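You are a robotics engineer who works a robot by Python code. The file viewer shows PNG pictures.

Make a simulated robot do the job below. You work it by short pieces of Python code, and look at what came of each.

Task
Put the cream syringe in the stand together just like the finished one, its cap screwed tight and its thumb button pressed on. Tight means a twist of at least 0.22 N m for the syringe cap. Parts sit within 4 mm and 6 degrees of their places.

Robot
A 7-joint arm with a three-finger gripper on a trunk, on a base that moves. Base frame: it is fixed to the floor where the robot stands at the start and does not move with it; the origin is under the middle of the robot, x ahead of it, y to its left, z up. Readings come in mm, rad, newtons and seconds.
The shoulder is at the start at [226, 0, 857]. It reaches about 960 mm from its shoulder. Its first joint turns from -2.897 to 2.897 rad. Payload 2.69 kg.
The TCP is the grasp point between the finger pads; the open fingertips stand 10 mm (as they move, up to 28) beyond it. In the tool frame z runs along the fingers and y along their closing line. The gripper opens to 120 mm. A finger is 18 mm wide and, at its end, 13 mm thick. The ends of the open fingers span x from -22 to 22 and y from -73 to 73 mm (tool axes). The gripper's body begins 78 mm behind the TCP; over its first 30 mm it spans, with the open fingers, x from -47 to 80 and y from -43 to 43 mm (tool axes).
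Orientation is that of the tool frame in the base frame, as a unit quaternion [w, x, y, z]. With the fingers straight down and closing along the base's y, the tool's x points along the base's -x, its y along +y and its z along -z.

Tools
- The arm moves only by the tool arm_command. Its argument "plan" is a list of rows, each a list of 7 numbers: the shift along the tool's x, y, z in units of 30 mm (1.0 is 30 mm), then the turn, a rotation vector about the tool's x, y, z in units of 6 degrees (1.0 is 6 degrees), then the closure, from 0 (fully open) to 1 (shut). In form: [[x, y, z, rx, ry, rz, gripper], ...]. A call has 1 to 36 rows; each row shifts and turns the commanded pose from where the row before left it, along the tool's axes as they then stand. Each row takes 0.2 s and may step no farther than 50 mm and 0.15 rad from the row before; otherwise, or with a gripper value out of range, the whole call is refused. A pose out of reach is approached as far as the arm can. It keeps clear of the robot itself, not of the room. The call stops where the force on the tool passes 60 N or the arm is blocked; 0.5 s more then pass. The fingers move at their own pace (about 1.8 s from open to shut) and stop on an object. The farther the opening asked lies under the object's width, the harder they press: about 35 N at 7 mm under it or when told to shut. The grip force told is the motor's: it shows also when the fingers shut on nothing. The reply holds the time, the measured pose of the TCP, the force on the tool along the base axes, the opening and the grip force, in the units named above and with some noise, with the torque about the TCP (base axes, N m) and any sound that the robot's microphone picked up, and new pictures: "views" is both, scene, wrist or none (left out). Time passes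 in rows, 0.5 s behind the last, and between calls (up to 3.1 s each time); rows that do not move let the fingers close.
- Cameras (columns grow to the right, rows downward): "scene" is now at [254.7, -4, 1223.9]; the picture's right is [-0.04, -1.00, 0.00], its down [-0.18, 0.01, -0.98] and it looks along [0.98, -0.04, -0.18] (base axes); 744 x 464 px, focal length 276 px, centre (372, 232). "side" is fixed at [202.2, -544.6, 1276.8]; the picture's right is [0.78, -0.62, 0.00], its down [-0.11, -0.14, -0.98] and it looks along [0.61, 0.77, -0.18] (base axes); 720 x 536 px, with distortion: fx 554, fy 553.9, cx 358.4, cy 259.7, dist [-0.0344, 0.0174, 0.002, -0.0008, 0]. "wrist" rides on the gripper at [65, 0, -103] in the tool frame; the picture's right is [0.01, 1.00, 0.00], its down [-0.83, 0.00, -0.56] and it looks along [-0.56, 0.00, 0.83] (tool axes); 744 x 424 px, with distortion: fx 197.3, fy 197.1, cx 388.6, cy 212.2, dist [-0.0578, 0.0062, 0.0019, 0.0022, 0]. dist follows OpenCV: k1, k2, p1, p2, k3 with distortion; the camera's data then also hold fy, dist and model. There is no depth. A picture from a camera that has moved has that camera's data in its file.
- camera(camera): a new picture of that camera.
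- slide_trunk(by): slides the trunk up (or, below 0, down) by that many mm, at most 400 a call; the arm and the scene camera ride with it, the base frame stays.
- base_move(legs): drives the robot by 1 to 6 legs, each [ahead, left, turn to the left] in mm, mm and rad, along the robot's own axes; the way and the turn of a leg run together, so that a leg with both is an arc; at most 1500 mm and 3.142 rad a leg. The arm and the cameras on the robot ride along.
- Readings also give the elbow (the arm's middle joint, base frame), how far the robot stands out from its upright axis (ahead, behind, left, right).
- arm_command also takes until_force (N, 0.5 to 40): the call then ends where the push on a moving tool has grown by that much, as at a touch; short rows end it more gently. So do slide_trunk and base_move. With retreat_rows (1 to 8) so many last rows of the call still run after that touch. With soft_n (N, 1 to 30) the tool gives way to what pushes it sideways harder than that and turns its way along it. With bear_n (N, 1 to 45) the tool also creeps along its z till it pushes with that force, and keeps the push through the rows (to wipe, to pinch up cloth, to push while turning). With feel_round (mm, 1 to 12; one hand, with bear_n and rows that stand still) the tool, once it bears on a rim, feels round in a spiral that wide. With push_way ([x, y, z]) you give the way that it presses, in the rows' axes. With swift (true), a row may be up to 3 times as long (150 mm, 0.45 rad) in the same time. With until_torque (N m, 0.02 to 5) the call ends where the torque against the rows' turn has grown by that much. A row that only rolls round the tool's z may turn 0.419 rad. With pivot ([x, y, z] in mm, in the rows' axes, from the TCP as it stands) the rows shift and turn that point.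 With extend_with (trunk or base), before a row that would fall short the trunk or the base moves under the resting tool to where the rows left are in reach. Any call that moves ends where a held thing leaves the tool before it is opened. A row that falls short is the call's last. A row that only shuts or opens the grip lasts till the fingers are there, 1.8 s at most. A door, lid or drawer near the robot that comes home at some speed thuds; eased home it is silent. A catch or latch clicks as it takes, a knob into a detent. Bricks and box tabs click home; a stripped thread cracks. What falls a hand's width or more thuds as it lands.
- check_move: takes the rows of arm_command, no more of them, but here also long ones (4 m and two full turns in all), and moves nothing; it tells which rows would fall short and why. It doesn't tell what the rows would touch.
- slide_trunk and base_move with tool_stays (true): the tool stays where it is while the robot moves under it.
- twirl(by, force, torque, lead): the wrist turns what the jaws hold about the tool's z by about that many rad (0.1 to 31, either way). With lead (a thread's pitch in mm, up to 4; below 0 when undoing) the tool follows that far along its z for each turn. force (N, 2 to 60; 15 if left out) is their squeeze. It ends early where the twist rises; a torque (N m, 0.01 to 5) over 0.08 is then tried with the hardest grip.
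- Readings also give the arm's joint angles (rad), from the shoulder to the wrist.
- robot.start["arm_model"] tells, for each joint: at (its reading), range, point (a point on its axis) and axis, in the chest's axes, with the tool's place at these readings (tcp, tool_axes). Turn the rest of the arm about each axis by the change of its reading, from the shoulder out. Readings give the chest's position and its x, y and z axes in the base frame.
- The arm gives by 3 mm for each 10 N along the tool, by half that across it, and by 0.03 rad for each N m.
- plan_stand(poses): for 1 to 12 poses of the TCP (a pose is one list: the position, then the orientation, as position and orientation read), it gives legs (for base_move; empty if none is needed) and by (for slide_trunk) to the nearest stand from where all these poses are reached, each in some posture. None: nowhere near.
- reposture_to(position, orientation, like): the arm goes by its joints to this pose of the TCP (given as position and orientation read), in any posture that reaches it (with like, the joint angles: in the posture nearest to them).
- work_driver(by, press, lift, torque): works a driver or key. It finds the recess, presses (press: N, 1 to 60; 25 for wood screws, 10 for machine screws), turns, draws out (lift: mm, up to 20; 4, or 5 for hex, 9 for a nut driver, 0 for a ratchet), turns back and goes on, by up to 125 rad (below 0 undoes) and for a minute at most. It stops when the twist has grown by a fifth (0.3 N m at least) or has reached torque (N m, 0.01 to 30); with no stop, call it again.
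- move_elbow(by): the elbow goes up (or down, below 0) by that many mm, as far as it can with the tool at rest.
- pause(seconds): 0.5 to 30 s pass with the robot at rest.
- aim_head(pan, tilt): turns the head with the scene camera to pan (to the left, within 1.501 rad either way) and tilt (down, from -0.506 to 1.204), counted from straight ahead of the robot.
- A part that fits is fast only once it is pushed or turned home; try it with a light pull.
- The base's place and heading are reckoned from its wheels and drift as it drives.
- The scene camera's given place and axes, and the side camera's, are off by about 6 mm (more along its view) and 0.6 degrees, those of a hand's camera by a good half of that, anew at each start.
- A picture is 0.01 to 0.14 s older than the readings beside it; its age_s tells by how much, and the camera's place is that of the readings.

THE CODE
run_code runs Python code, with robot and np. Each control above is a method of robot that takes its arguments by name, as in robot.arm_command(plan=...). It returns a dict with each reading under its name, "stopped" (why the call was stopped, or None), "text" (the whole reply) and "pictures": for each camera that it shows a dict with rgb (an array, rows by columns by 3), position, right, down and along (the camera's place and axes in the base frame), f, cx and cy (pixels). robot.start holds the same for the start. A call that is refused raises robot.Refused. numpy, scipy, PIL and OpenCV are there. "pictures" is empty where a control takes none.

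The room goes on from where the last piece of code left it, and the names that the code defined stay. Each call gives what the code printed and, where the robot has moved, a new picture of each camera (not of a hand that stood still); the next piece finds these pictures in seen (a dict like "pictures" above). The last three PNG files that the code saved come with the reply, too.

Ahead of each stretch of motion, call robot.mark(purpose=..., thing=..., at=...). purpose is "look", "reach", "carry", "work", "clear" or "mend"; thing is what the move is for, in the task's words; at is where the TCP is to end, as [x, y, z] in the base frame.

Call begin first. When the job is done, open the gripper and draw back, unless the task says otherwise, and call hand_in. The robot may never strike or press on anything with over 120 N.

Request:
begin()

```text
The code runs in /workdir/runs/start0.
time_s: 0.0
position: [379.5, 361.3, 1000.2]
orientation: [0.0, 0.0, 1.0, 0.0]
wrist_force: [0.2, 0.2, 0.6]
torque: [0.03, 0.02, 0.0]
finger_gap: 120.0
finger_force: 0.1
joint angles: [-0.147, 2.126, -1.002, 1.628, -0.913, 2.011, -1.047]
elbow: [515.3, 74.8, 1062.8]
trunk travel left (down, up): [-434.0, 180.0]
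robot x, y, heading: [1.0, 0.8, -0.002]
stands out: [590.0, 306.0, 443.0, 306.0]
chest position: [126.3, 1.1, 856.3]
chest axes: [[1.0, 0.0, 0.0], [0.0, 1.0, 0.0], [0.0, 0.0, 1.0]]
head pan, tilt: [-0.04, 0.182]
at 0 s; pictures: scene, wrist, side
```

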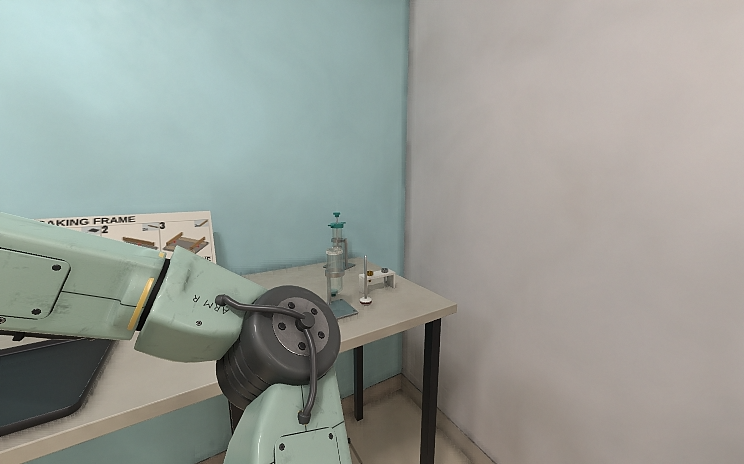

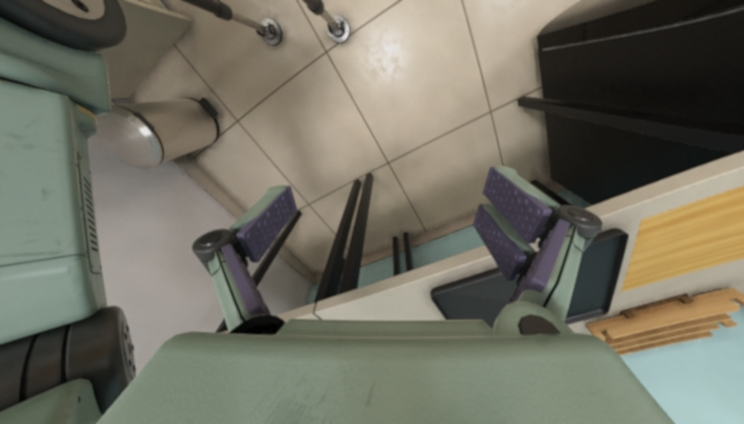

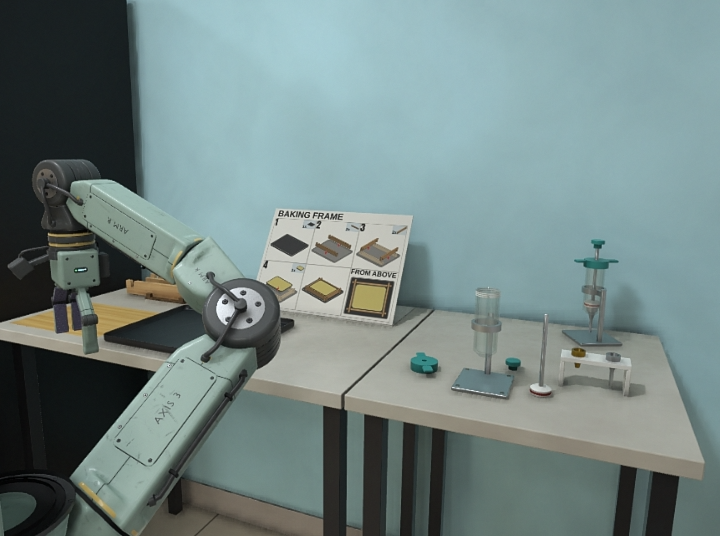

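```python
import cv2, json
from PIL import Image
print(robot.start.keys())
for k,v in robot.start['pictures'].items():
    print(k, {a:(b if a!='rgb' else b.shape) for a,b in v.items()})
print(robot.start['arm_model'])
def crop(rgb, box, s, name):
    im=Image.fromarray(rgb).crop(box); im=im.resize((im.width*s,im.height*s),Image.LANCZOS); im.save(name)
P=robot.start['pictures']
crop(P['side']['rgb'],(390,220,670,420),5,'a.png')
crop(P['scene']['rgb'],(300,195,420,330),8,'b.png')
```

```text
dict_keys(['stopped', 'text', 'time_s', 'position', 'orientation', 'wrist_force', 'torque', 'finger_gap', 'finger_force', 'joint angles', 'elbow', 'trunk travel left (down, up)', 'robot x, y, heading', 'stands out', 'chest position', 'chest axes', 'head pan, tilt', 'pictures', 'arm_model'])
scene {'position': array([ 254.7,   -4. , 1223.9]), 'right': array([-0.0406, -0.9992,  0.    ]), 'down': array([-0.18  ,  0.0073, -0.9836]), 'along': array([ 0.9828, -0.0399, -0.1802]), 'f': 276.1, 'cx': 372.0, 'cy': 232.0, 'age_s': 0.043, 'rgb': (464, 744, 3)}
wrist {'position': array([ 315.4,  359.5, 1103. ]), 'right': array([-0.0054,  1.    ,  0.0015]), 'down': array([0.8312, 0.0036, 0.556 ]), 'along': array([ 0.5559,  0.0043, -0.8312]), 'f': 197.3, 'cx': 388.6, 'cy': 212.2, 'fy': 197.1, 'dist': array([-0.0578,  0.0062,  0.0019,  0.0022,  0.    ]), 'model': 'radial', 'age_s': 0.046, 'rgb': (424, 744, 3)}
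side {'position': array([ 202.2, -544.6, 1276.8]), 'right': array([ 0.7807, -0.6249,  0.    ]), 'down': array([-0.1124, -0.1405, -0.9837]), 'along': array([ 0.6147,  0.768 , -0.1799]), 'f': 554.0, 'cx': 358.4, 'cy': 259.7, 'fy': 553.9, 'dist': array([-0.0344,  0.0174,  0.002 , -0.0008,  0.    ]), 'model': 'radial', 'age_s': 0.05, 'rgb': (536, 720, 3)}
{'at': [-0.14661, 2.12651, -1.00252, 1.62892, -0.91298, 2.00992, -1.04807], 'range': [[-2.86234, 2.86234], [-1.15192, 2.16421], [-2.56563, 2.56563], [0.03491, 2.56563], [-2.86234, 2.86234], [-2.00713, 2.00713], [-3.00197, 3.00197]], 'point': [[100.0, 0.0, 100.0], [100.0, 0.0, 0.0], [190.8, 13.4, 57.0], [388.3, 72.6, 206.1], [365.0, 168.9, 274.6], [254.3, 360.8, 378.9], [254.3, 360.8, 308.9]], 'axis': [[0.0, 0.0, -1.0], [0.146, -0.9893, 0.0], [0.8404, 0.124, 0.5276], [-0.3613, -0.5973, 0.716], [-0.4521, 0.7838, 0.4258], [-0.8663, -0.4996, -0.0001], [-0.0002, 0.0006, -1.0]], 'slides': [False, False, False, False, False, False, False], 'tcp': [254.3, 360.9, 143.5], 'tool_axes': [[-1.0, -0.0004, 0.0002], [-0.0004, 1.0, 0.0006], [-0.0002, 0.0006, -1.0]]}
at 0 s; pictures: a.png, b.png
```

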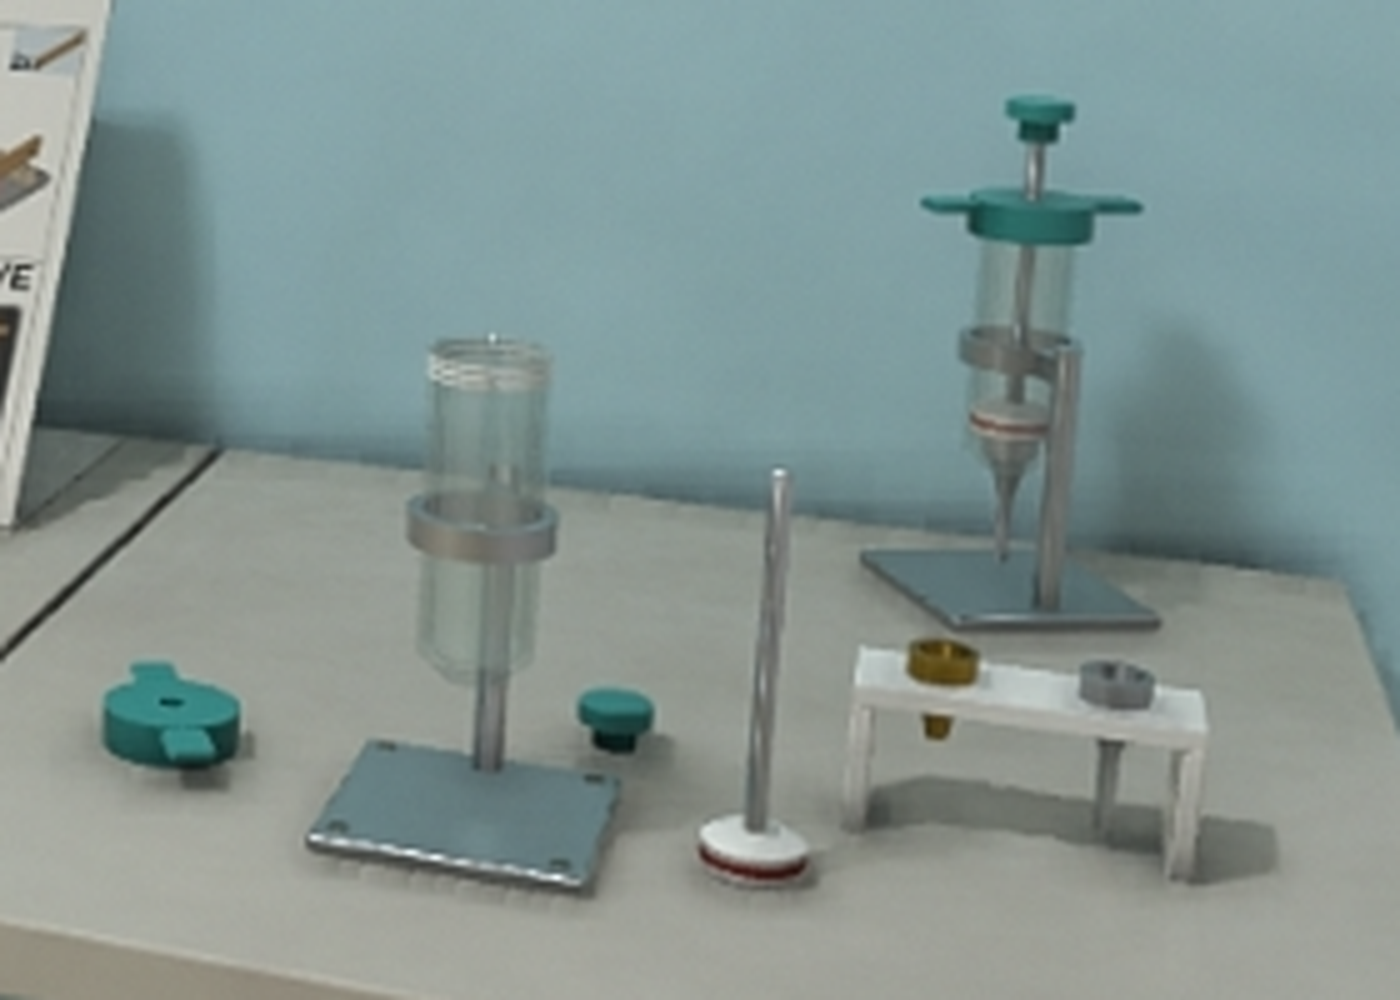

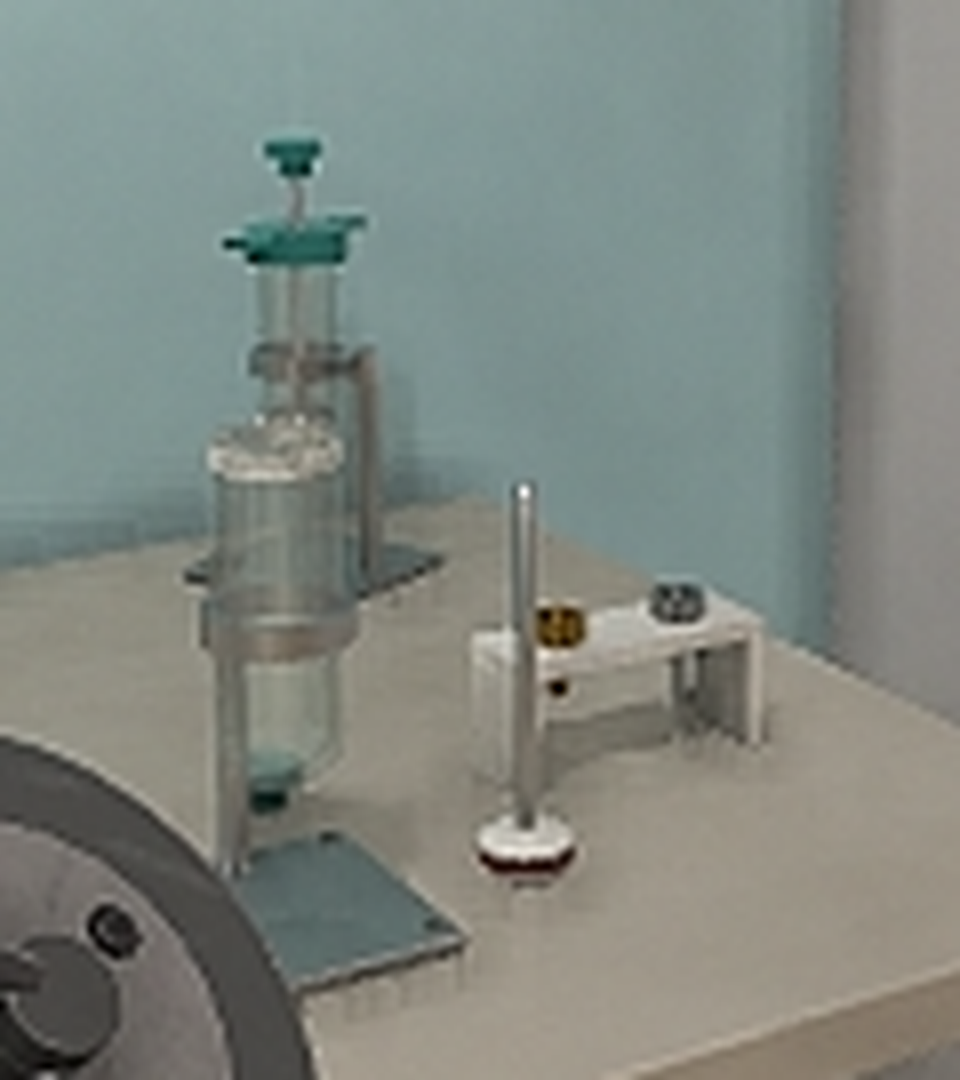

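```python
from scipy.spatial.transform import Rotation as Rot
def K_of(c):
    return np.array([[c['f'],0,c['cx']],[0,c.get('fy',c['f']),c['cy']],[0,0,1.]])
def ray(c,uv):
    d=c.get('dist',None)
    p=np.array(uv,float).reshape(1,1,2)
    if d is not None:
        n=cv2.undistortPointsIter(p,K_of(c),np.array(d,float),None,None,(cv2.TERM_CRITERIA_COUNT|cv2.TERM_CRITERIA_EPS,100,1e-10)).ravel()
    else:
        n=np.array([(uv[0]-c['cx'])/c['f'],(uv[1]-c['cy'])/c['f']])
    v=np.array(c['along'])+n[0]*np.array(c['right'])+n[1]*np.array(c['down'])
    return np.array(c['position'],float), v/np.linalg.norm(v)
def proj(c,X):
    X=np.atleast_2d(np.array(X,float))-np.array(c['position'])
    Xc=np.stack([X@np.array(c['right']),X@np.array(c['down']),X@np.array(c['along'])],1)
    d=np.array(c.get('dist',np.zeros(5)),float)
    return cv2.projectPoints(Xc.reshape(-1,1,3),np.zeros(3),np.zeros(3),K_of(c),d)[0].reshape(-1,2)
def tri(obs):
    A=np.zeros((3,3));b=np.zeros(3);rs=[]
    for c,uv in obs:
        o,v=ray(c,uv);M=np.eye(3)-np.outer(v,v);A+=M;b+=M@o;rs.append((o,M))
    X=np.linalg.solve(A,b)
    return X,[round(float(np.linalg.norm(M@(X-o))),1) for o,M in rs]
def onz(c,uv,z):
    o,v=ray(c,uv);return o+v*(z-o[2])/v[2]
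np.set_printoptions(precision=3,suppress=True,linewidth=150)
S0=P['side'];C0=P['scene']
def sa(x,y): return (390+(x+.5)/5-.5,220+(y+.5)/5-.5)
def sb(x,y): return (300+(x+.5)/8-.5,195+(y+.5)/8-.5)
pts={'rodtop':((780,471),(524,486)),'piston':((755,838),(527,835)),'barreltop':((491,352),(277,446)),'gold':((944,651),(560,615)),'silver':((1117,673),(677,594)),
'finbutton':((1041,103),(293,146)),'fincap':((1033,200),(296,230)),'button':((616,704),(270,768)),'ring':((483,517),(280,612)),'platecorner':((590,880),(467,937))}
for k,(a,b) in pts.items():
    print(k,*tri([(S0,sa(*a)),(C0,sb(*b))]))
print('tablecorner',tri([(S0,(705,463)),(C0,(457,305))]))
def avg(cam,n=8):
    ims=[robot.camera(camera=cam)['pictures'][cam] for i in range(n)]
    c=dict(ims[-1]);c['rgb']=np.mean([i['rgb'].astype(float) for i in ims],0).round().astype(np.uint8);return c
Sa=avg('side')
crop(Sa['rgb'],(550,230,640,400),8,'a.png')
crop(Sa['rgb'],(400,275,560,405),8,'b.png')
```

```text
rodtop [1049.769  -15.652 1007.6  ] [0.2, 0.2]
piston [1048.25   -16.15   870.297] [0.2, 0.2]
barreltop [ 993.676   69.828 1040.583] [2.4, 2.4]
gold [1142.432  -31.927  925.462] [1.0, 1.0]
silver [1172.857  -83.743  924.278] [0.9, 0.9]
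finbutton [1437.991  101.433 1090.966] [0.7, 0.7]
fincap [1435.978  100.679 1045.443] [1.0, 1.0]
button [1106.333   87.111  876.334] [0.8, 0.8]
ring [993.811  70.197 979.826] [1.0, 1.0]
platecorner [980.684   6.232 864.027] [1.1, 1.1]
tablecorner (array([1033.958, -295.796,  852.406]), [0.3, 0.3])
at 0 s; pictures: a.png, b.png
```

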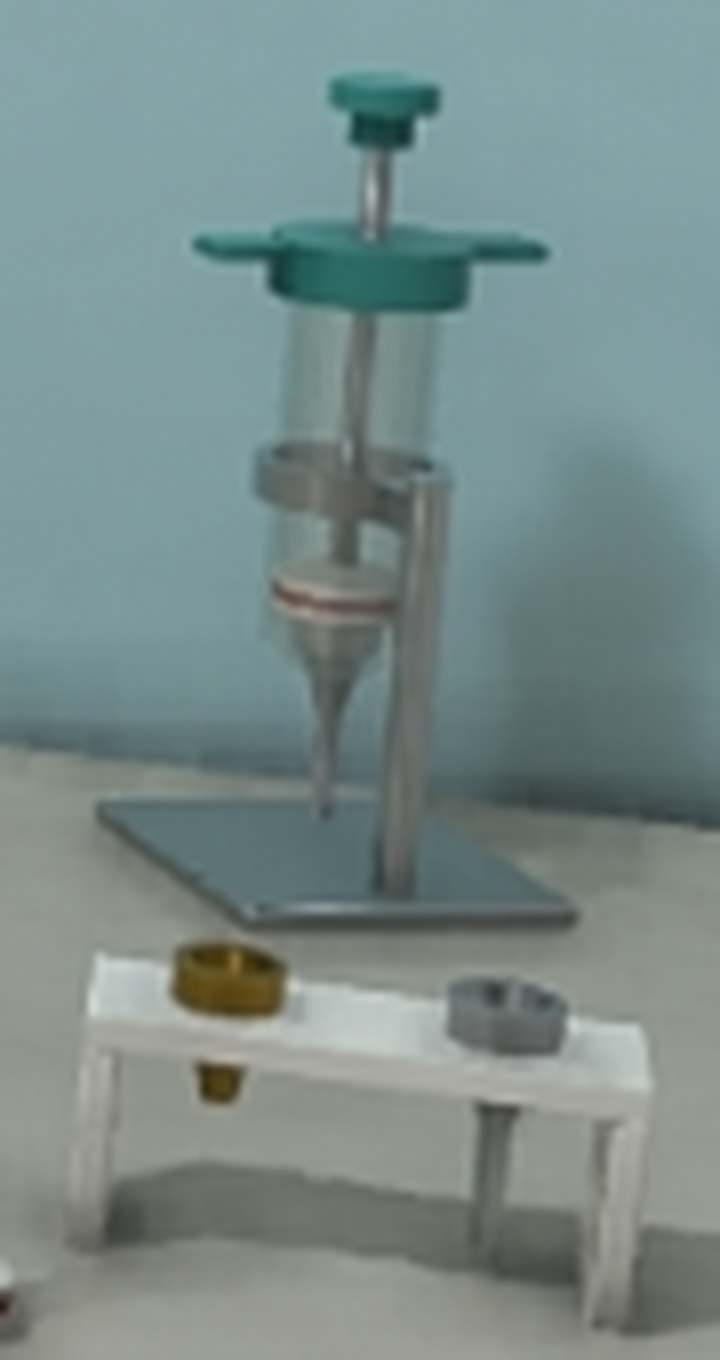

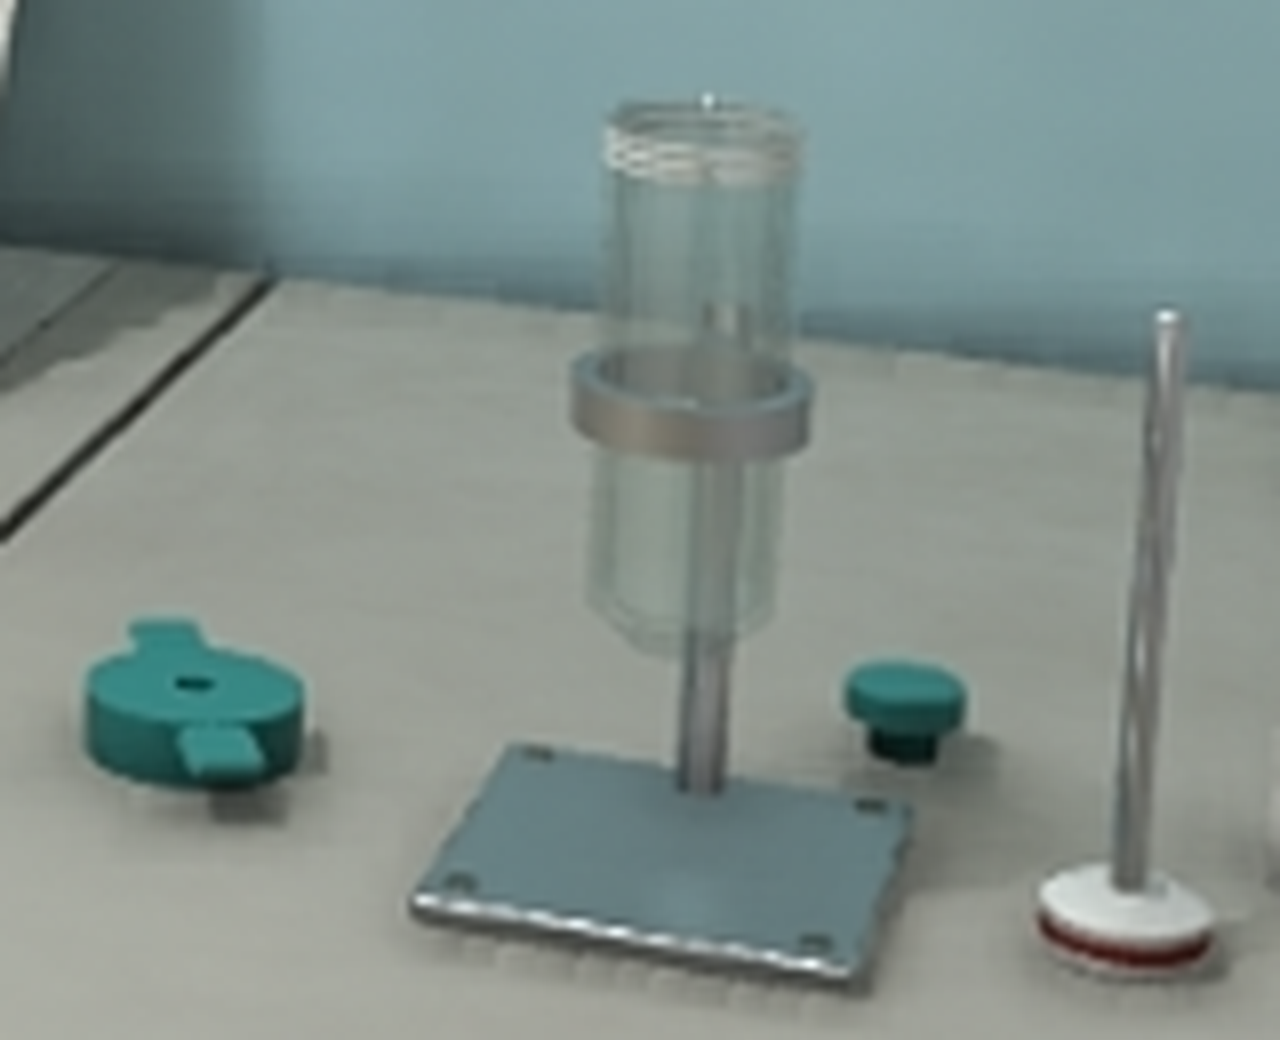

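```python
for n,uv in {'FL':(345,397),'FR':(705,463),'BL':(434,310),'BR':(658,336),'left table FL':(0,330)}.items(): print(n,onz(S0,uv,855))
def s2(x,y): return (400+(x+.5)/8-.5,275+(y+.5)/8-.5)
for n,uv in {'cap':(195,683),'capL':(86,685),'capR':(304,690),'wingfar':(163,622),'wingnear':(227,765)}.items(): print(n,onz(S0,s2(*uv),872))
for n,uv in {'btnL':(845,683),'btnR':(966,690)}.items(): print(n,onz(S0,s2(*uv),876))
for n,uv in {'p1':(410,900),'p2':(865,968),'p3':(915,803),'p4':(512,743)}.items(): print(n,onz(S0,s2(*uv),862))
def s1(x,y): return (550+(x+.5)/8-.5,230+(y+.5)/8-.5)
for n,uv in {'r1':(88,1018),'r2':(652,1090),'r3':(643,1027),'r4':(97,958)}.items(): print(n,onz(S0,s1(*uv),916))
AM=robot.start['arm_model']
q0=np.array(AM['at']);QR=np.array(AM['range']);PT=np.array(AM['point']);AX=np.array(AM['axis']);AX/=np.linalg.norm(AX,axis=1)[:,None]
T0=np.array(AM['tcp']);R0=np.array(AM['tool_axes']).T
def fk(q,allp=False):
    R=np.eye(3);t=np.zeros(3);ps=[]
    for i in range(7):
        ps.append(R@PT[i]+t)
        Ri=Rot.from_rotvec(AX[i]*(q[i]-q0[i])).as_matrix()
        t=t+R@(PT[i]-Ri@PT[i]);R=R@Ri
    if allp: return R@T0+t,R@R0,np.array(ps)
    return R@T0+t,R@R0
print(fk(np.zeros(7),True))
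def Rdown(yaw):
    # yaw: rotation about base z from the start orientation
    return Rot.from_euler('z',yaw,degrees=True).as_matrix()@np.diag([-1.,1,-1])
def quat(R):
    q=Rot.from_matrix(R).as_quat();return [float(q[3]),float(q[0]),float(q[1]),float(q[2])]
def Rq(q): return Rot.from_quat([q[1],q[2],q[3],q[0]]).as_matrix()
poses=[[1173,-84,922],[1173,-84,1110],[994,70,1110],[1049,-16,990],[1049,-16,1195],[994,70,1195],[957,190,868],[1106,87,872]]
print(robot.plan_stand(poses=[p+quat(Rdown(30)) for p in poses])['text'])
```

```text
FL [767.386 200.001 855.   ]
FR [1029.506 -297.153  855.   ]
BL [1316.247  504.839  855.   ]
BR [1570.845   -1.176  855.   ]
left table FL [ 327.105 1056.475  855.   ]
cap [978.795 211.31  872.   ]
capL [956.109 227.755 872.   ]
capR [996.834 190.366 872.   ]
wingfar [1004.562  248.697  872.   ]
wingnear [944.986 166.96  872.   ]
btnL [1099.287  100.226  876.   ]
btnR [1118.994   77.886  876.   ]
p1 [936.455  99.626 862.   ]
p2 [987.209  10.354 862.   ]
p3 [1076.194   61.429  862.   ]
p4 [1030.021  149.668  862.   ]
r1 [1103.252  -19.13   916.   ]
r2 [1160.131 -123.967  916.   ]
r3 [1198.14  -103.868  916.   ]
r4 [1142.085    2.274  916.   ]
(array([ 100.156,    0.015, -955.47 ]), array([[-1., -0.,  0.],
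       [-0.,  1.,  0.],
       [-0.,  0., -1.]]), array([[ 100.   ,    0.   ,  100.   ],
       [ 100.   ,    0.   ,    0.   ],
       [ 100.003,   -0.   , -108.043],
       [ 135.314,   -0.032, -360.024],
       [ 100.07 ,    0.03 , -475.205],
       [ 100.043,    0.016, -720.07 ],
       [ 100.097,    0.009, -790.07 ]]))
legs: None
by: None
at 0 s; pictures: scene, wrist, side
```

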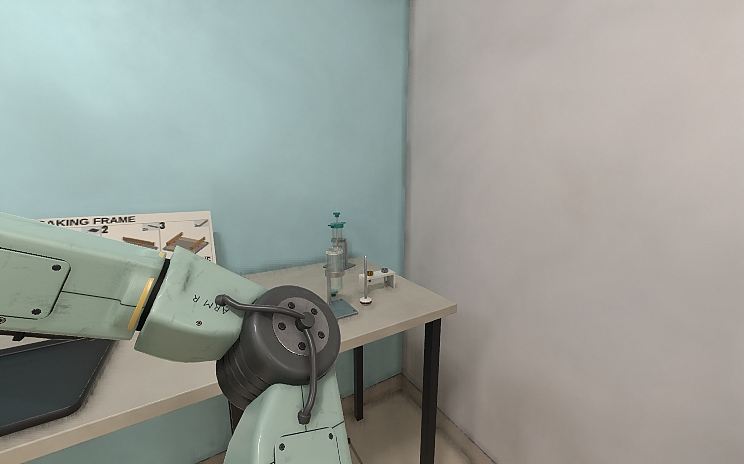

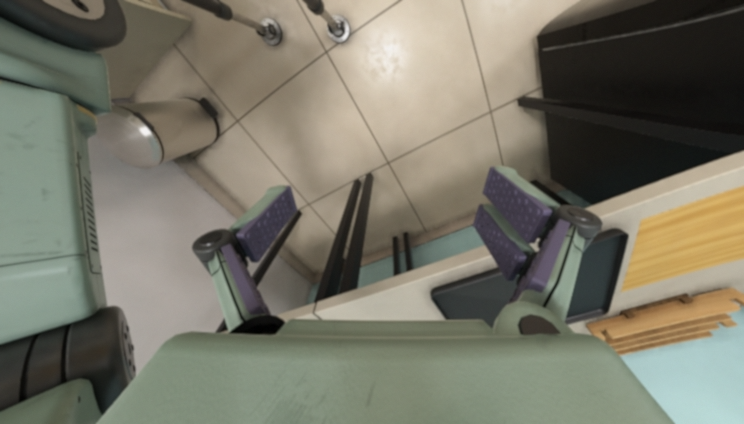

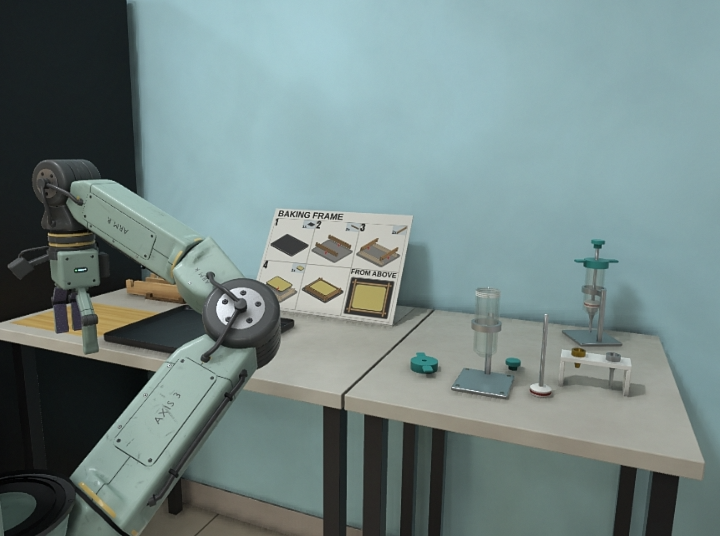

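```python
from scipy.optimize import least_squares
def Rt(yaw,tilt=0):
    # fingers lean away from the camera side by tilt
    return Rdown(yaw)@Rot.from_euler('y',-tilt,degrees=True).as_matrix()
print(Rt(0,45))
def ik(p,R,base,qs,chz=1036):
    Rb=Rot.from_euler('z',base[2],degrees=True).as_matrix()
    ch=np.array([base[0],base[1],chz])+Rb@np.array([125.3,0,0])
    pl=Rb.T@(np.array(p)-ch);Rl=Rb.T@R
    mid=QR.mean(1);hw=(QR[:,1]-QR[:,0])/2
    def f(q):
        a,b=fk(q)
        return np.r_[a-pl,300*Rot.from_matrix(b@Rl.T).as_rotvec(),1.0*((q-mid)/hw)**6]
    r=least_squares(f,np.clip(qs,QR[:,0]+.01,QR[:,1]-.01),bounds=(QR[:,0],QR[:,1]),max_nfev=60)
    ps=fk(r.x,True)[2]@Rb.T+ch
    return r.x,np.linalg.norm(r.fun[:6]),ps
def segd(a,b,c,d):
    s=np.linspace(0,1,60)[:,None];A=a+(b-a)*s;B=c+(d-c)*np.linspace(0,1,150)[:,None]
    return np.linalg.norm(A[:,None]-B[None],axis=2).min()
keys={'noz':([1173,-84,943],Rt(-62)),'nozup':([1173,-84,1030],Rt(-62)),'nozbar':([994,70,1135],Rt(-62)),'pl':([1042,-18,997],Rt(15,45)),'plup':([1042,-18,1195],Rt(15,45)),'plbar':([987,68,1195],Rt(15,45)),'plin':([987,68,1080],Rt(15,45)),
'cap':([979,211,882],Rt(45)),'capbar':([994,70,1125],Rt(30)),'capon':([994,70,1055],Rt(30)),'btn':([1106,87,893],Rt(-62)),'btnon':([994,70,1125],Rt(-62))}
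for base in [(320,0,0),(360,140,0)]:
    print(base);q=q0.copy()
    for k,(p,R) in keys.items():
        q,e,ps=ik(p,R,base,q)
        vis=[min(segd(ps[1],ps[3],S0['position'],np.array([994,70,z])),segd(ps[3],ps[5],S0['position'],np.array([994,70,z]))) for z in (1040,1085)]
        print(k,q,round(e,1),ps[3].round(),np.round(vis))
```

```text
[[-0.707  0.     0.707]
 [ 0.     1.     0.   ]
 [-0.707  0.    -0.707]]
(320, 0, 0)
noz [ 0.703  1.85  -1.599  1.11  -1.308  1.669 -1.644] 0.0 [ 832. -197. 1134.] [15. 43.]
nozup [ 0.637  1.959 -1.562  0.943 -1.256  1.801 -1.715] 0.0 [ 834. -170. 1172.] [17. 11.]
nozbar [ 0.763  2.075 -1.155  1.549 -1.035  1.944 -1.061] 0.0 [ 790. -190. 1222.] [42. 19.]
pl [ 1.317  1.641 -1.209  2.281 -1.815  1.215 -2.355] 0.0 [ 667. -339. 1074.] [68. 52.]
plup [ 1.123  1.807 -0.798  1.917 -1.533  1.561 -2.499] 0.0 [ 717. -299. 1144.] [33. 58.]
plbar [ 1.009  1.88  -0.747  2.062 -1.518  1.635 -2.221] 0.0 [ 744. -271. 1170.] [11. 35.]
plin [ 1.098  1.743 -0.945  2.321 -1.683  1.487 -2.114] 0.0 [ 731. -300. 1118.] [49. 51.]
cap [ 0.489  1.752 -1.497  1.852 -1.376  1.59  -2.555] 0.0 [ 874. -135. 1104.] [18.  6.]
capbar [ 0.765  2.049 -1.151  1.575 -1.053  1.939 -2.652] 0.0 [ 793. -193. 1215.] [36. 12.]
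capon [ 0.804  1.957 -1.217  1.731 -1.118  1.83  -2.608] 0.0 [ 797. -214. 1183.] [11. 15.]
btn [ 0.608  1.789 -1.567  1.5   -1.354  1.59  -1.165] 0.0 [ 854. -172. 1114.] [21. 51.]
btnon [ 0.771  2.062 -1.162  1.575 -1.042  1.927 -1.054] 0.0 [ 791. -193. 1218.] [39. 15.]
(360, 140, 0)
noz [ 0.948  1.849 -1.592  1.136 -1.309  1.668 -1.862] 0.0 [ 816. -121. 1134.] [20. 12.]
nozup [ 0.885  1.958 -1.551  0.973 -1.256  1.801 -1.931] 0.0 [ 824.  -95. 1173.] [58. 28.]
nozbar [ 1.175  2.07  -1.08   1.682 -0.978  1.937 -1.312] 0.0 [ 733. -132. 1223.] [89. 64.]
pl [ 1.677  1.557 -1.181  2.232 -1.588  1.139 -2.798] 0.0 [ 580. -222. 1045.] [10. 19.]
plup [ 1.398  1.693 -0.72   1.873 -1.411  1.581 -2.811] 0.0 [ 669. -205. 1106.] [20. 21.]
plbar [ 1.419  1.766 -0.65   2.095 -1.326  1.563 -2.543] 0.0 [ 659. -201. 1133.] [6. 2.]
plin [ 1.539  1.604 -0.855  2.359 -1.481  1.397 -2.507] 0.0 [ 623. -218. 1071.] [21. 28.]
cap [ 0.909  1.729 -1.428  2.138 -1.36   1.605 -2.683] 0.0 [ 831. -118. 1098.] [ 9. 10.]
capbar [ 1.159  2.02  -1.062  1.707 -1.014  1.956 -2.887] 0.0 [ 740. -138. 1208.] [75. 49.]
capon [ 1.192  1.922 -1.136  1.862 -1.091  1.855 -2.847] 0.0 [ 738. -158. 1174.] [41. 14.]
btn [ 0.961  1.788 -1.529  1.687 -1.35   1.586 -1.328] 0.0 [ 815. -128. 1115.] [ 4. 30.]
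btnon [ 1.181  2.057 -1.088  1.707 -0.986  1.921 -1.305] 0.0 [ 732. -136. 1219.] [85. 59.]
at 0 s; pictures: none, as the robot has not moved
```

```python
def show(r,extra=()):
    print({k:r[k] for k in ('stopped','time_s','position','orientation','wrist_force','torque','finger_gap','finger_force','joint angles')+tuple(extra) if k in r})
    ex=[k for k in r if k not in robot.start]
    if ex: print({k:r[k] for k in ex})
robot.mark(purpose='reach',thing='cream syringe parts on the table',at=[700,361,1175])
r=robot.slide_trunk(by=175);show(r)
r=robot.base_move(legs=[[320,0,0]]);show(r,('robot x, y, heading','chest position'))
robot.mark(purpose='look',thing='cream syringe parts',at=[700,361,1175])
r=robot.aim_head(pan=0.1,tilt=0.7);print(r['text'])
C1=avg('scene');S1=avg('side');W1=avg('wrist')
print({k:v for k,v in C1.items() if k!='rgb'})
crop(C1['rgb'],(270,100,480,310),6,'a.png')
```

```text
{'stopped': None, 'time_s': 2.7, 'position': [380.7, 360.7, 1174.4], 'orientation': [0.0, 0.0, 1.0, 0.0], 'wrist_force': [0.2, -0.8, 0.7], 'torque': [0.0, -0.01, -0.02], 'finger_gap': 120.0, 'finger_force': 0.0, 'joint angles': [-0.147, 2.124, -1.002, 1.628, -0.915, 2.011, -1.047]}
{'stopped': None, 'time_s': 5.0, 'position': [703.2, 355.4, 1176.7], 'orientation': [0.001, 0.005, 1.0, 0.0], 'wrist_force': [-0.4, 0.3, 0.3], 'torque': [-0.03, -0.05, 0.02], 'finger_gap': 120.0, 'finger_force': 0.2, 'joint angles': [-0.147, 2.126, -1.002, 1.628, -0.913, 2.011, -1.047], 'robot x, y, heading': [318.5, -0.5, -0.013], 'chest position': [445.4, -3.0, 1031.0]}
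time_s: 6.3
position: [704.6, 354.6, 1176.0]
orientation: [0.001, 0.005, 1.0, 0.0]
wrist_force: [0.4, 0.2, 0.1]
torque: [0.01, 0.03, 0.01]
finger_gap: 120.0
finger_force: 0.2
joint angles: [-0.147, 2.126, -1.002, 1.628, -0.915, 2.011, -1.047]
elbow: [837.3, 66.7, 1238.0]
trunk travel left (down, up): [-609.0, 5.0]
robot x, y, heading: [321.7, -0.6, -0.008]
stands out: [590.0, 306.0, 442.0, 306.0]
chest position: [447.0, -3.5, 1032.5]
chest axes: [[1.0, -0.0099, 0.0], [0.0099, 1.0, 0.0], [0.0, 0.0, 1.0]]
head pan, tilt: [0.101, 0.7]
{'position': array([ 565.8,    4.1, 1348.8]), 'right': array([ 0.091, -0.996,  0.   ]), 'down': array([-0.642, -0.058, -0.765]), 'along': array([ 0.762,  0.069, -0.644]), 'f': 276.1, 'cx': 372.0, 'cy': 232.0, 'age_s': 0.023}
at 6 s; pictures: scene, wrist, side, a.png
```

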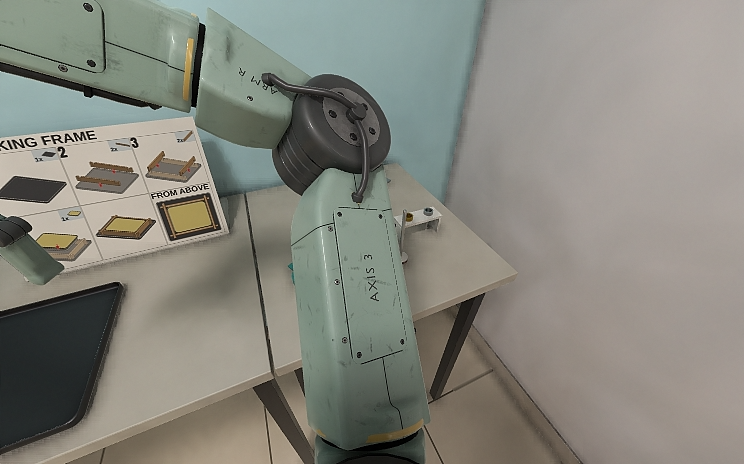

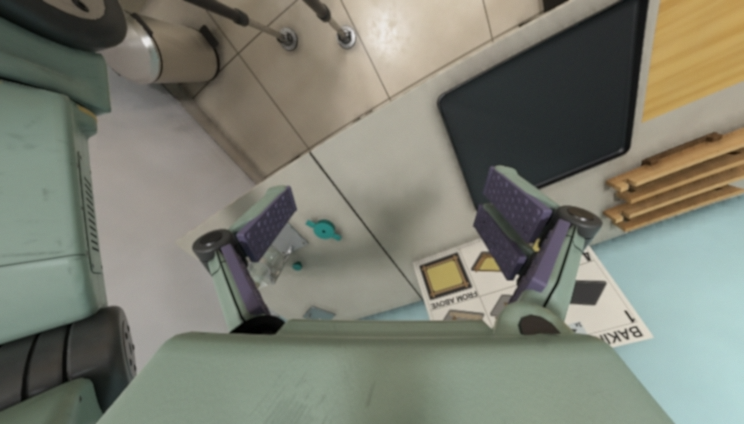

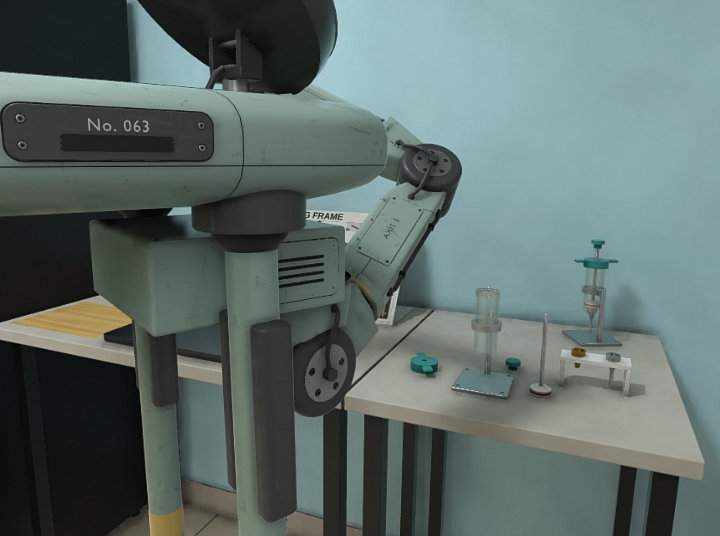

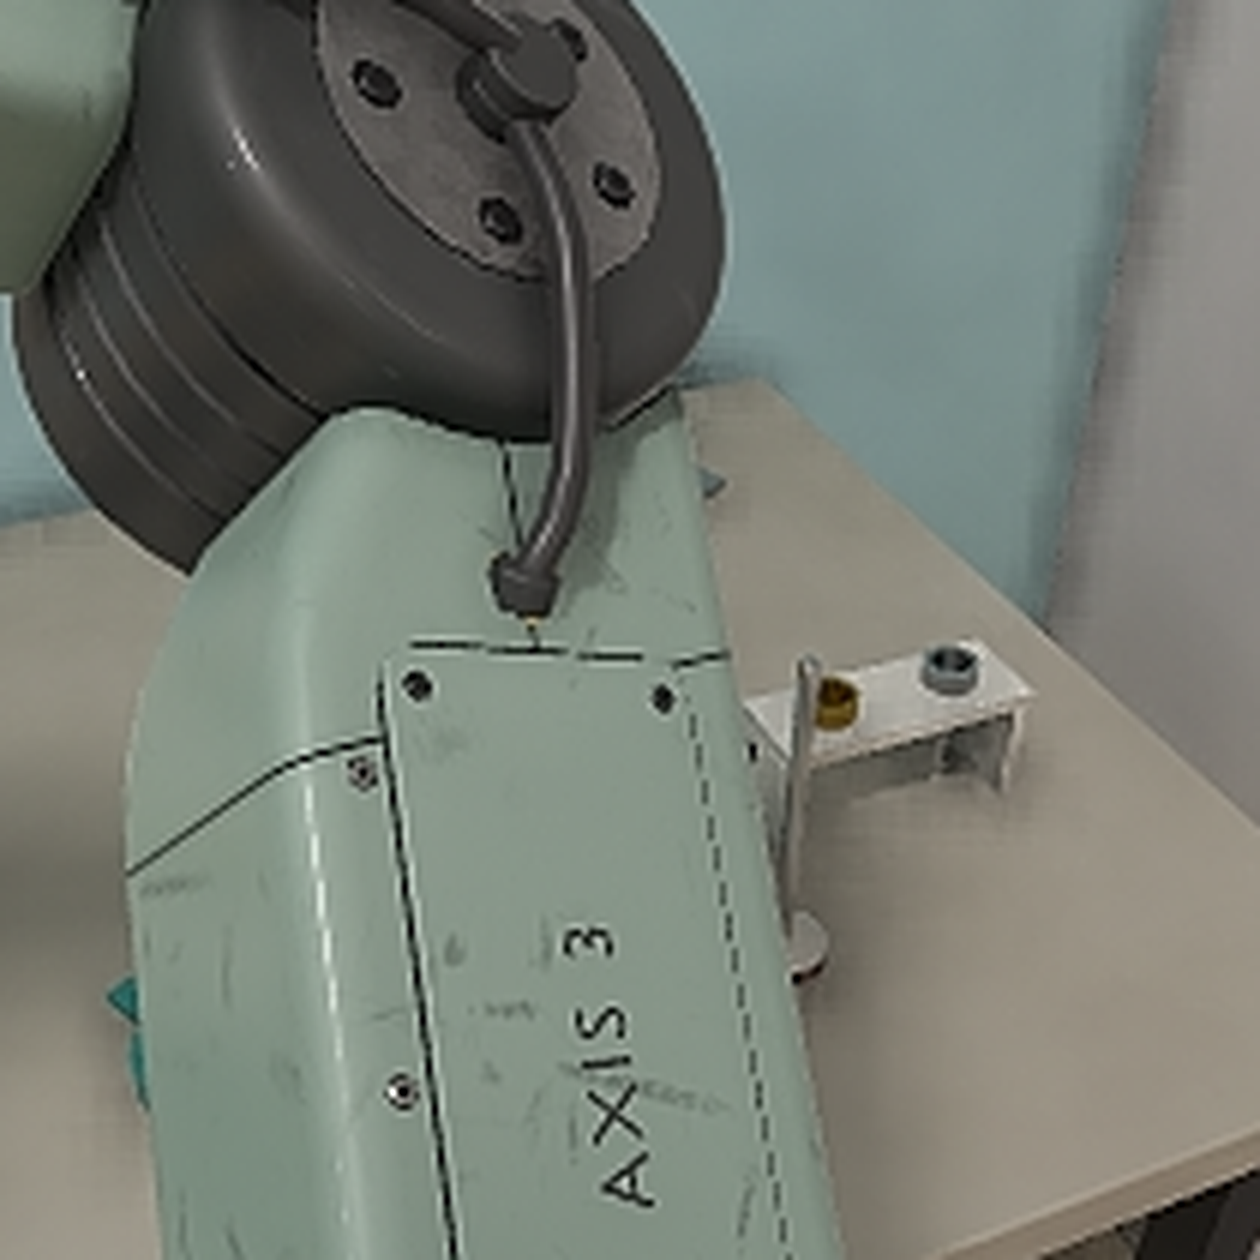

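```python
from scipy.spatial.transform import Slerp
from scipy.interpolate import PchipInterpolator
def snap(cam='wrist',n=12):
    rs=[robot.camera(camera=cam) for i in range(n)]
    ims=[r['pictures'][cam] for r in rs]
    c=dict(ims[-1]);c['rgb']=np.mean([i['rgb'].astype(float) for i in ims],0).round().astype(np.uint8)
    for k in ('position','right','down','along'): c[k]=np.mean([i[k] for i in ims],0)
    c['possd']=np.std([i['position'] for i in ims],0)
    if 'position' in rs[0]:
        c['p']=np.mean([r['position'] for r in rs],0);c['psd']=np.std([r['position'] for r in rs],0)
        c['R']=Rot.from_matrix([Rq(r['orientation']) for r in rs]).mean().as_matrix()
        c['q']=np.mean([r['joint angles'] for r in rs],0)
        c['F']=np.mean([r['wrist_force'] for r in rs],0);c['T']=np.mean([r['torque'] for r in rs],0)
    return c
r=robot.camera(camera='wrist');print(r['text'], r.keys())
W1=snap()
print({k:v for k,v in W1.items() if k!='rgb'})
crop(W1['rgb'],(170,140,620,350),3,'a.png')
```

```text
taken dict_keys(['stopped', 'text', 'taken', 'pictures'])
{'position': array([ 639.9,  354.5, 1278.5]), 'right': array([0.005, 1.   , 0.001]), 'down': array([ 0.832, -0.004,  0.555]), 'along': array([ 0.555, -0.002, -0.832]), 'f': 197.3, 'cx': 388.6, 'cy': 212.2, 'fy': 197.1, 'dist': array([-0.058,  0.006,  0.002,  0.002,  0.   ]), 'model': 'radial', 'age_s': 0.026, 'possd': array([0., 0., 0.])}
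at 6 s; pictures: a.png
```

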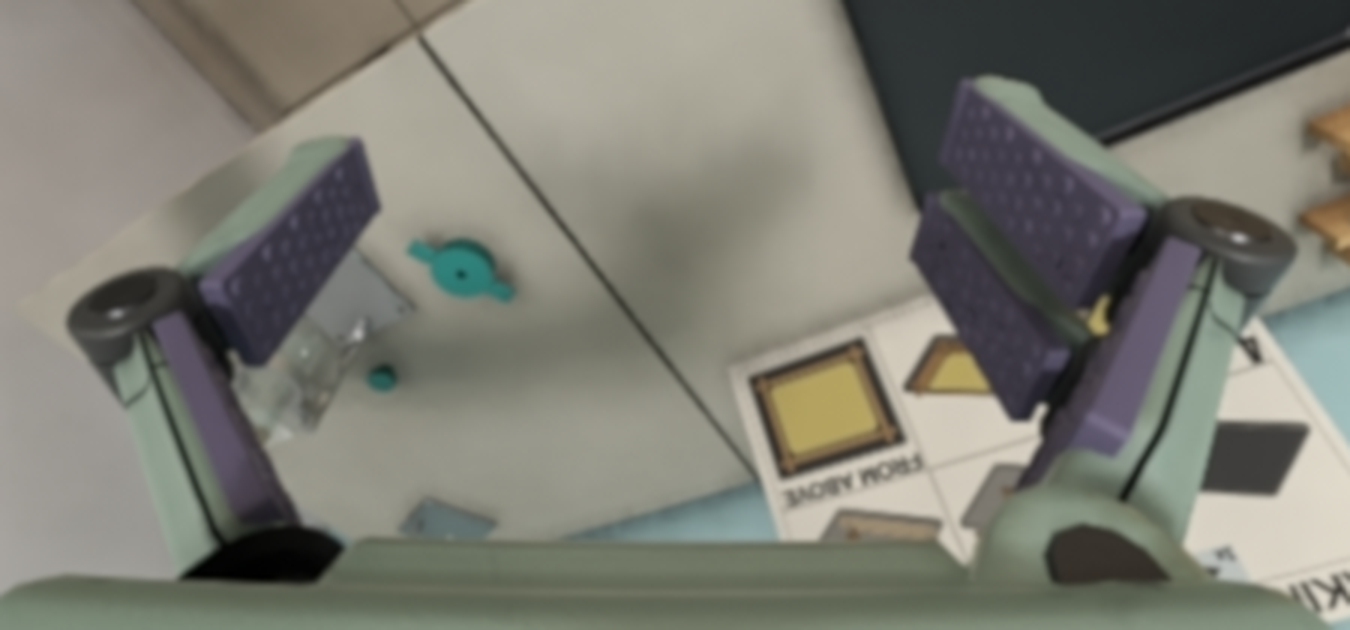

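```python
class St: pass
st=St();st.p=np.array([704.0,355.0,1176.2]);st.R=Rq([0.0,0.005,1.0,0.0]);st.g=0.0;st.log=[]
def G(gap): return float(np.clip(1-gap/120.,0,1))
def mkrows(poses,gs,p=None,R=None):
    p=st.p.copy() if p is None else p;R=st.R.copy() if R is None else R;rows=[]
    for (pn,Rn),g in zip(poses,gs):
        d=R.T@(pn-p)/30;w=Rot.from_matrix(R.T@Rn).as_rotvec()/np.radians(6)
        rows.append([float(x) for x in np.r_[d,w,g]]);p,R=pn,Rn
    return rows
def path(wps,g=None,step=32,rstep=0.11,nmin=2):
    ps=np.array([st.p]+[np.array(w[0],float) for w in wps]);Rs=[st.R]+[w[1] for w in wps]
    L=[max(np.linalg.norm(ps[i+1]-ps[i])/step,Rot.from_matrix(Rs[i].T@Rs[i+1]).magnitude()/rstep,1e-3) for i in range(len(wps))]
    s=np.r_[0,np.cumsum(L)];n=int(min(36,max(nmin,np.ceil(s[-1]*1.25))))
    u=np.arange(1,n+1)/n;u=np.clip((0.45*u+0.55*(3*u**2-2*u**3)),0,1)*s[-1]
    pi=PchipInterpolator(s,ps)(u);Ri=Slerp(s,Rot.from_matrix(Rs))(np.minimum(u,s[-1])).as_matrix()
    gs=[st.g if g is None else g]*n
    return list(zip(pi,Ri)),gs
def note(r):
    st.r=r;st.mp=np.array(r['position']);st.mR=Rq(r['orientation']);st.q=np.array(r['joint angles']);st.log.append((st.p.copy(),st.R.copy(),r))
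    show(r,('chest position','elbow'))
    print('meas-cmd',(st.mp-st.p).round(1),'deg',np.degrees(Rot.from_matrix(st.mR@st.R.T).as_rotvec()).round(2))
def go(wps,g=None,check=False,step=32,rstep=0.11,nmin=2,**kw):
    poses,gs=path(wps,g,step,rstep,nmin);rows=mkrows(poses,gs)
    if check:
        print(len(rows),robot.check_move(plan=rows)['text']);return
    r=robot.arm_command(plan=rows,**kw)
    st.g=gs[-1]
    if r['stopped']: st.p=np.array(r['position']);st.R=poses[-1][1] if Rot.from_matrix(st.R.T@poses[-1][1]).magnitude()<1e-3 else Rq(r['orientation'])
    else: st.p,st.R=poses[-1]
    note(r);return r
go([([1000,75,1115],Rt(-62))],g=G(60),check=True)
go([([1000,75,1115],Rt(-62)),([1173,-84,1030],Rt(-62)),([1173,-84,940],Rt(-62))],g=G(60),check=True)
```

```text
17 every row is in reach
30 every row is in reach
at 6 s; pictures: scene, wrist, side
```

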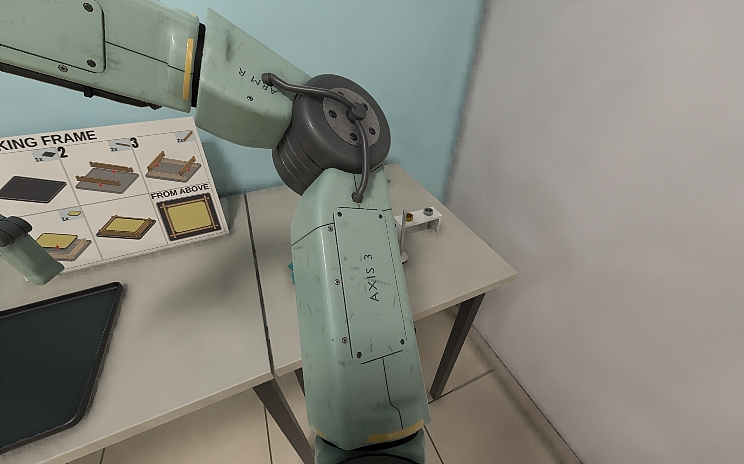

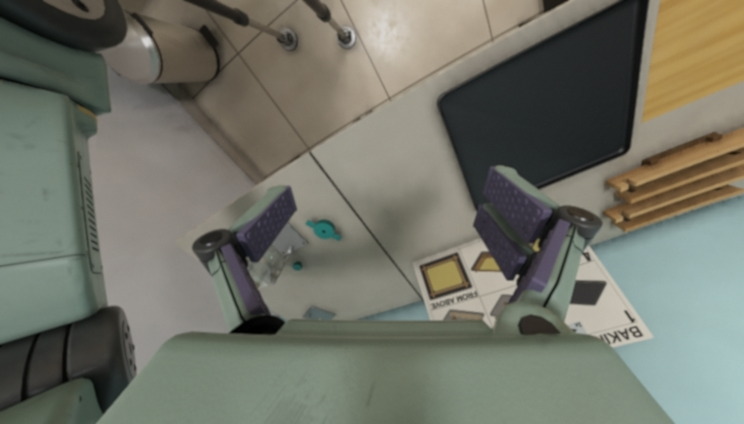

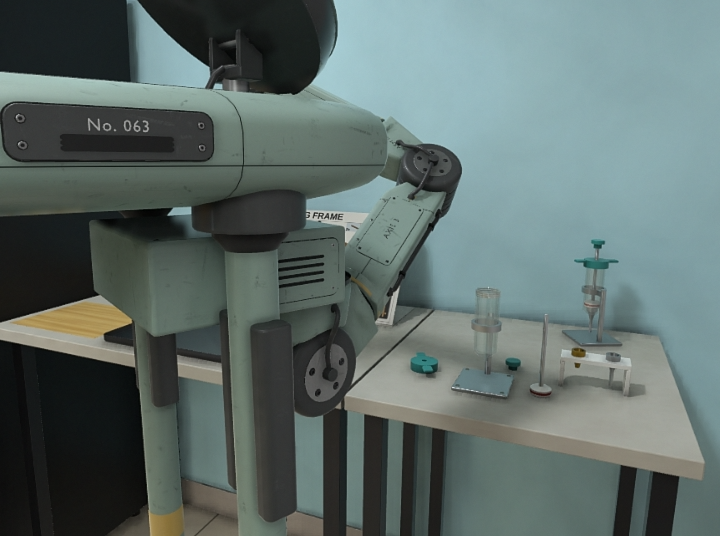

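```python
robot.mark(purpose='reach',thing='silver nozzle of the cream syringe',at=[1173,-84,943])
r=go([([1000,75,1110],Rt(-62))],g=G(56))
W2=snap();C2=snap('scene');S2=snap('side')
W2['cp'],W2['cR'],W2['r']=st.p.copy(),st.R.copy(),r
crop(W2['rgb'],(230,20,550,300),4,'a.png')
crop(C2['rgb'],(270,100,480,310),6,'b.png')
```

```text
{'stopped': None, 'time_s': 10.8, 'position': [1000.6, 76.5, 1108.1], 'orientation': [-0.001, 0.516, 0.857, 0.0], 'wrist_force': [1.4, -0.7, -0.4], 'torque': [-0.01, 0.02, 0.02], 'finger_gap': 55.3, 'finger_force': 0.0, 'joint angles': [0.707, 1.993, -1.138, 1.58, -1.105, 1.96, -1.007], 'chest position': [446.6, -3.4, 1031.7], 'elbow': [810.7, -192.0, 1195.1]}
{"joints allow a turn about the tool's z of": [4.014, -1.92]}
meas-cmd [ 0.6  1.5 -1.9] deg [ 0.06  0.1  -0.1 ]
at 11 s; pictures: scene, wrist, side, a.png, b.png
```

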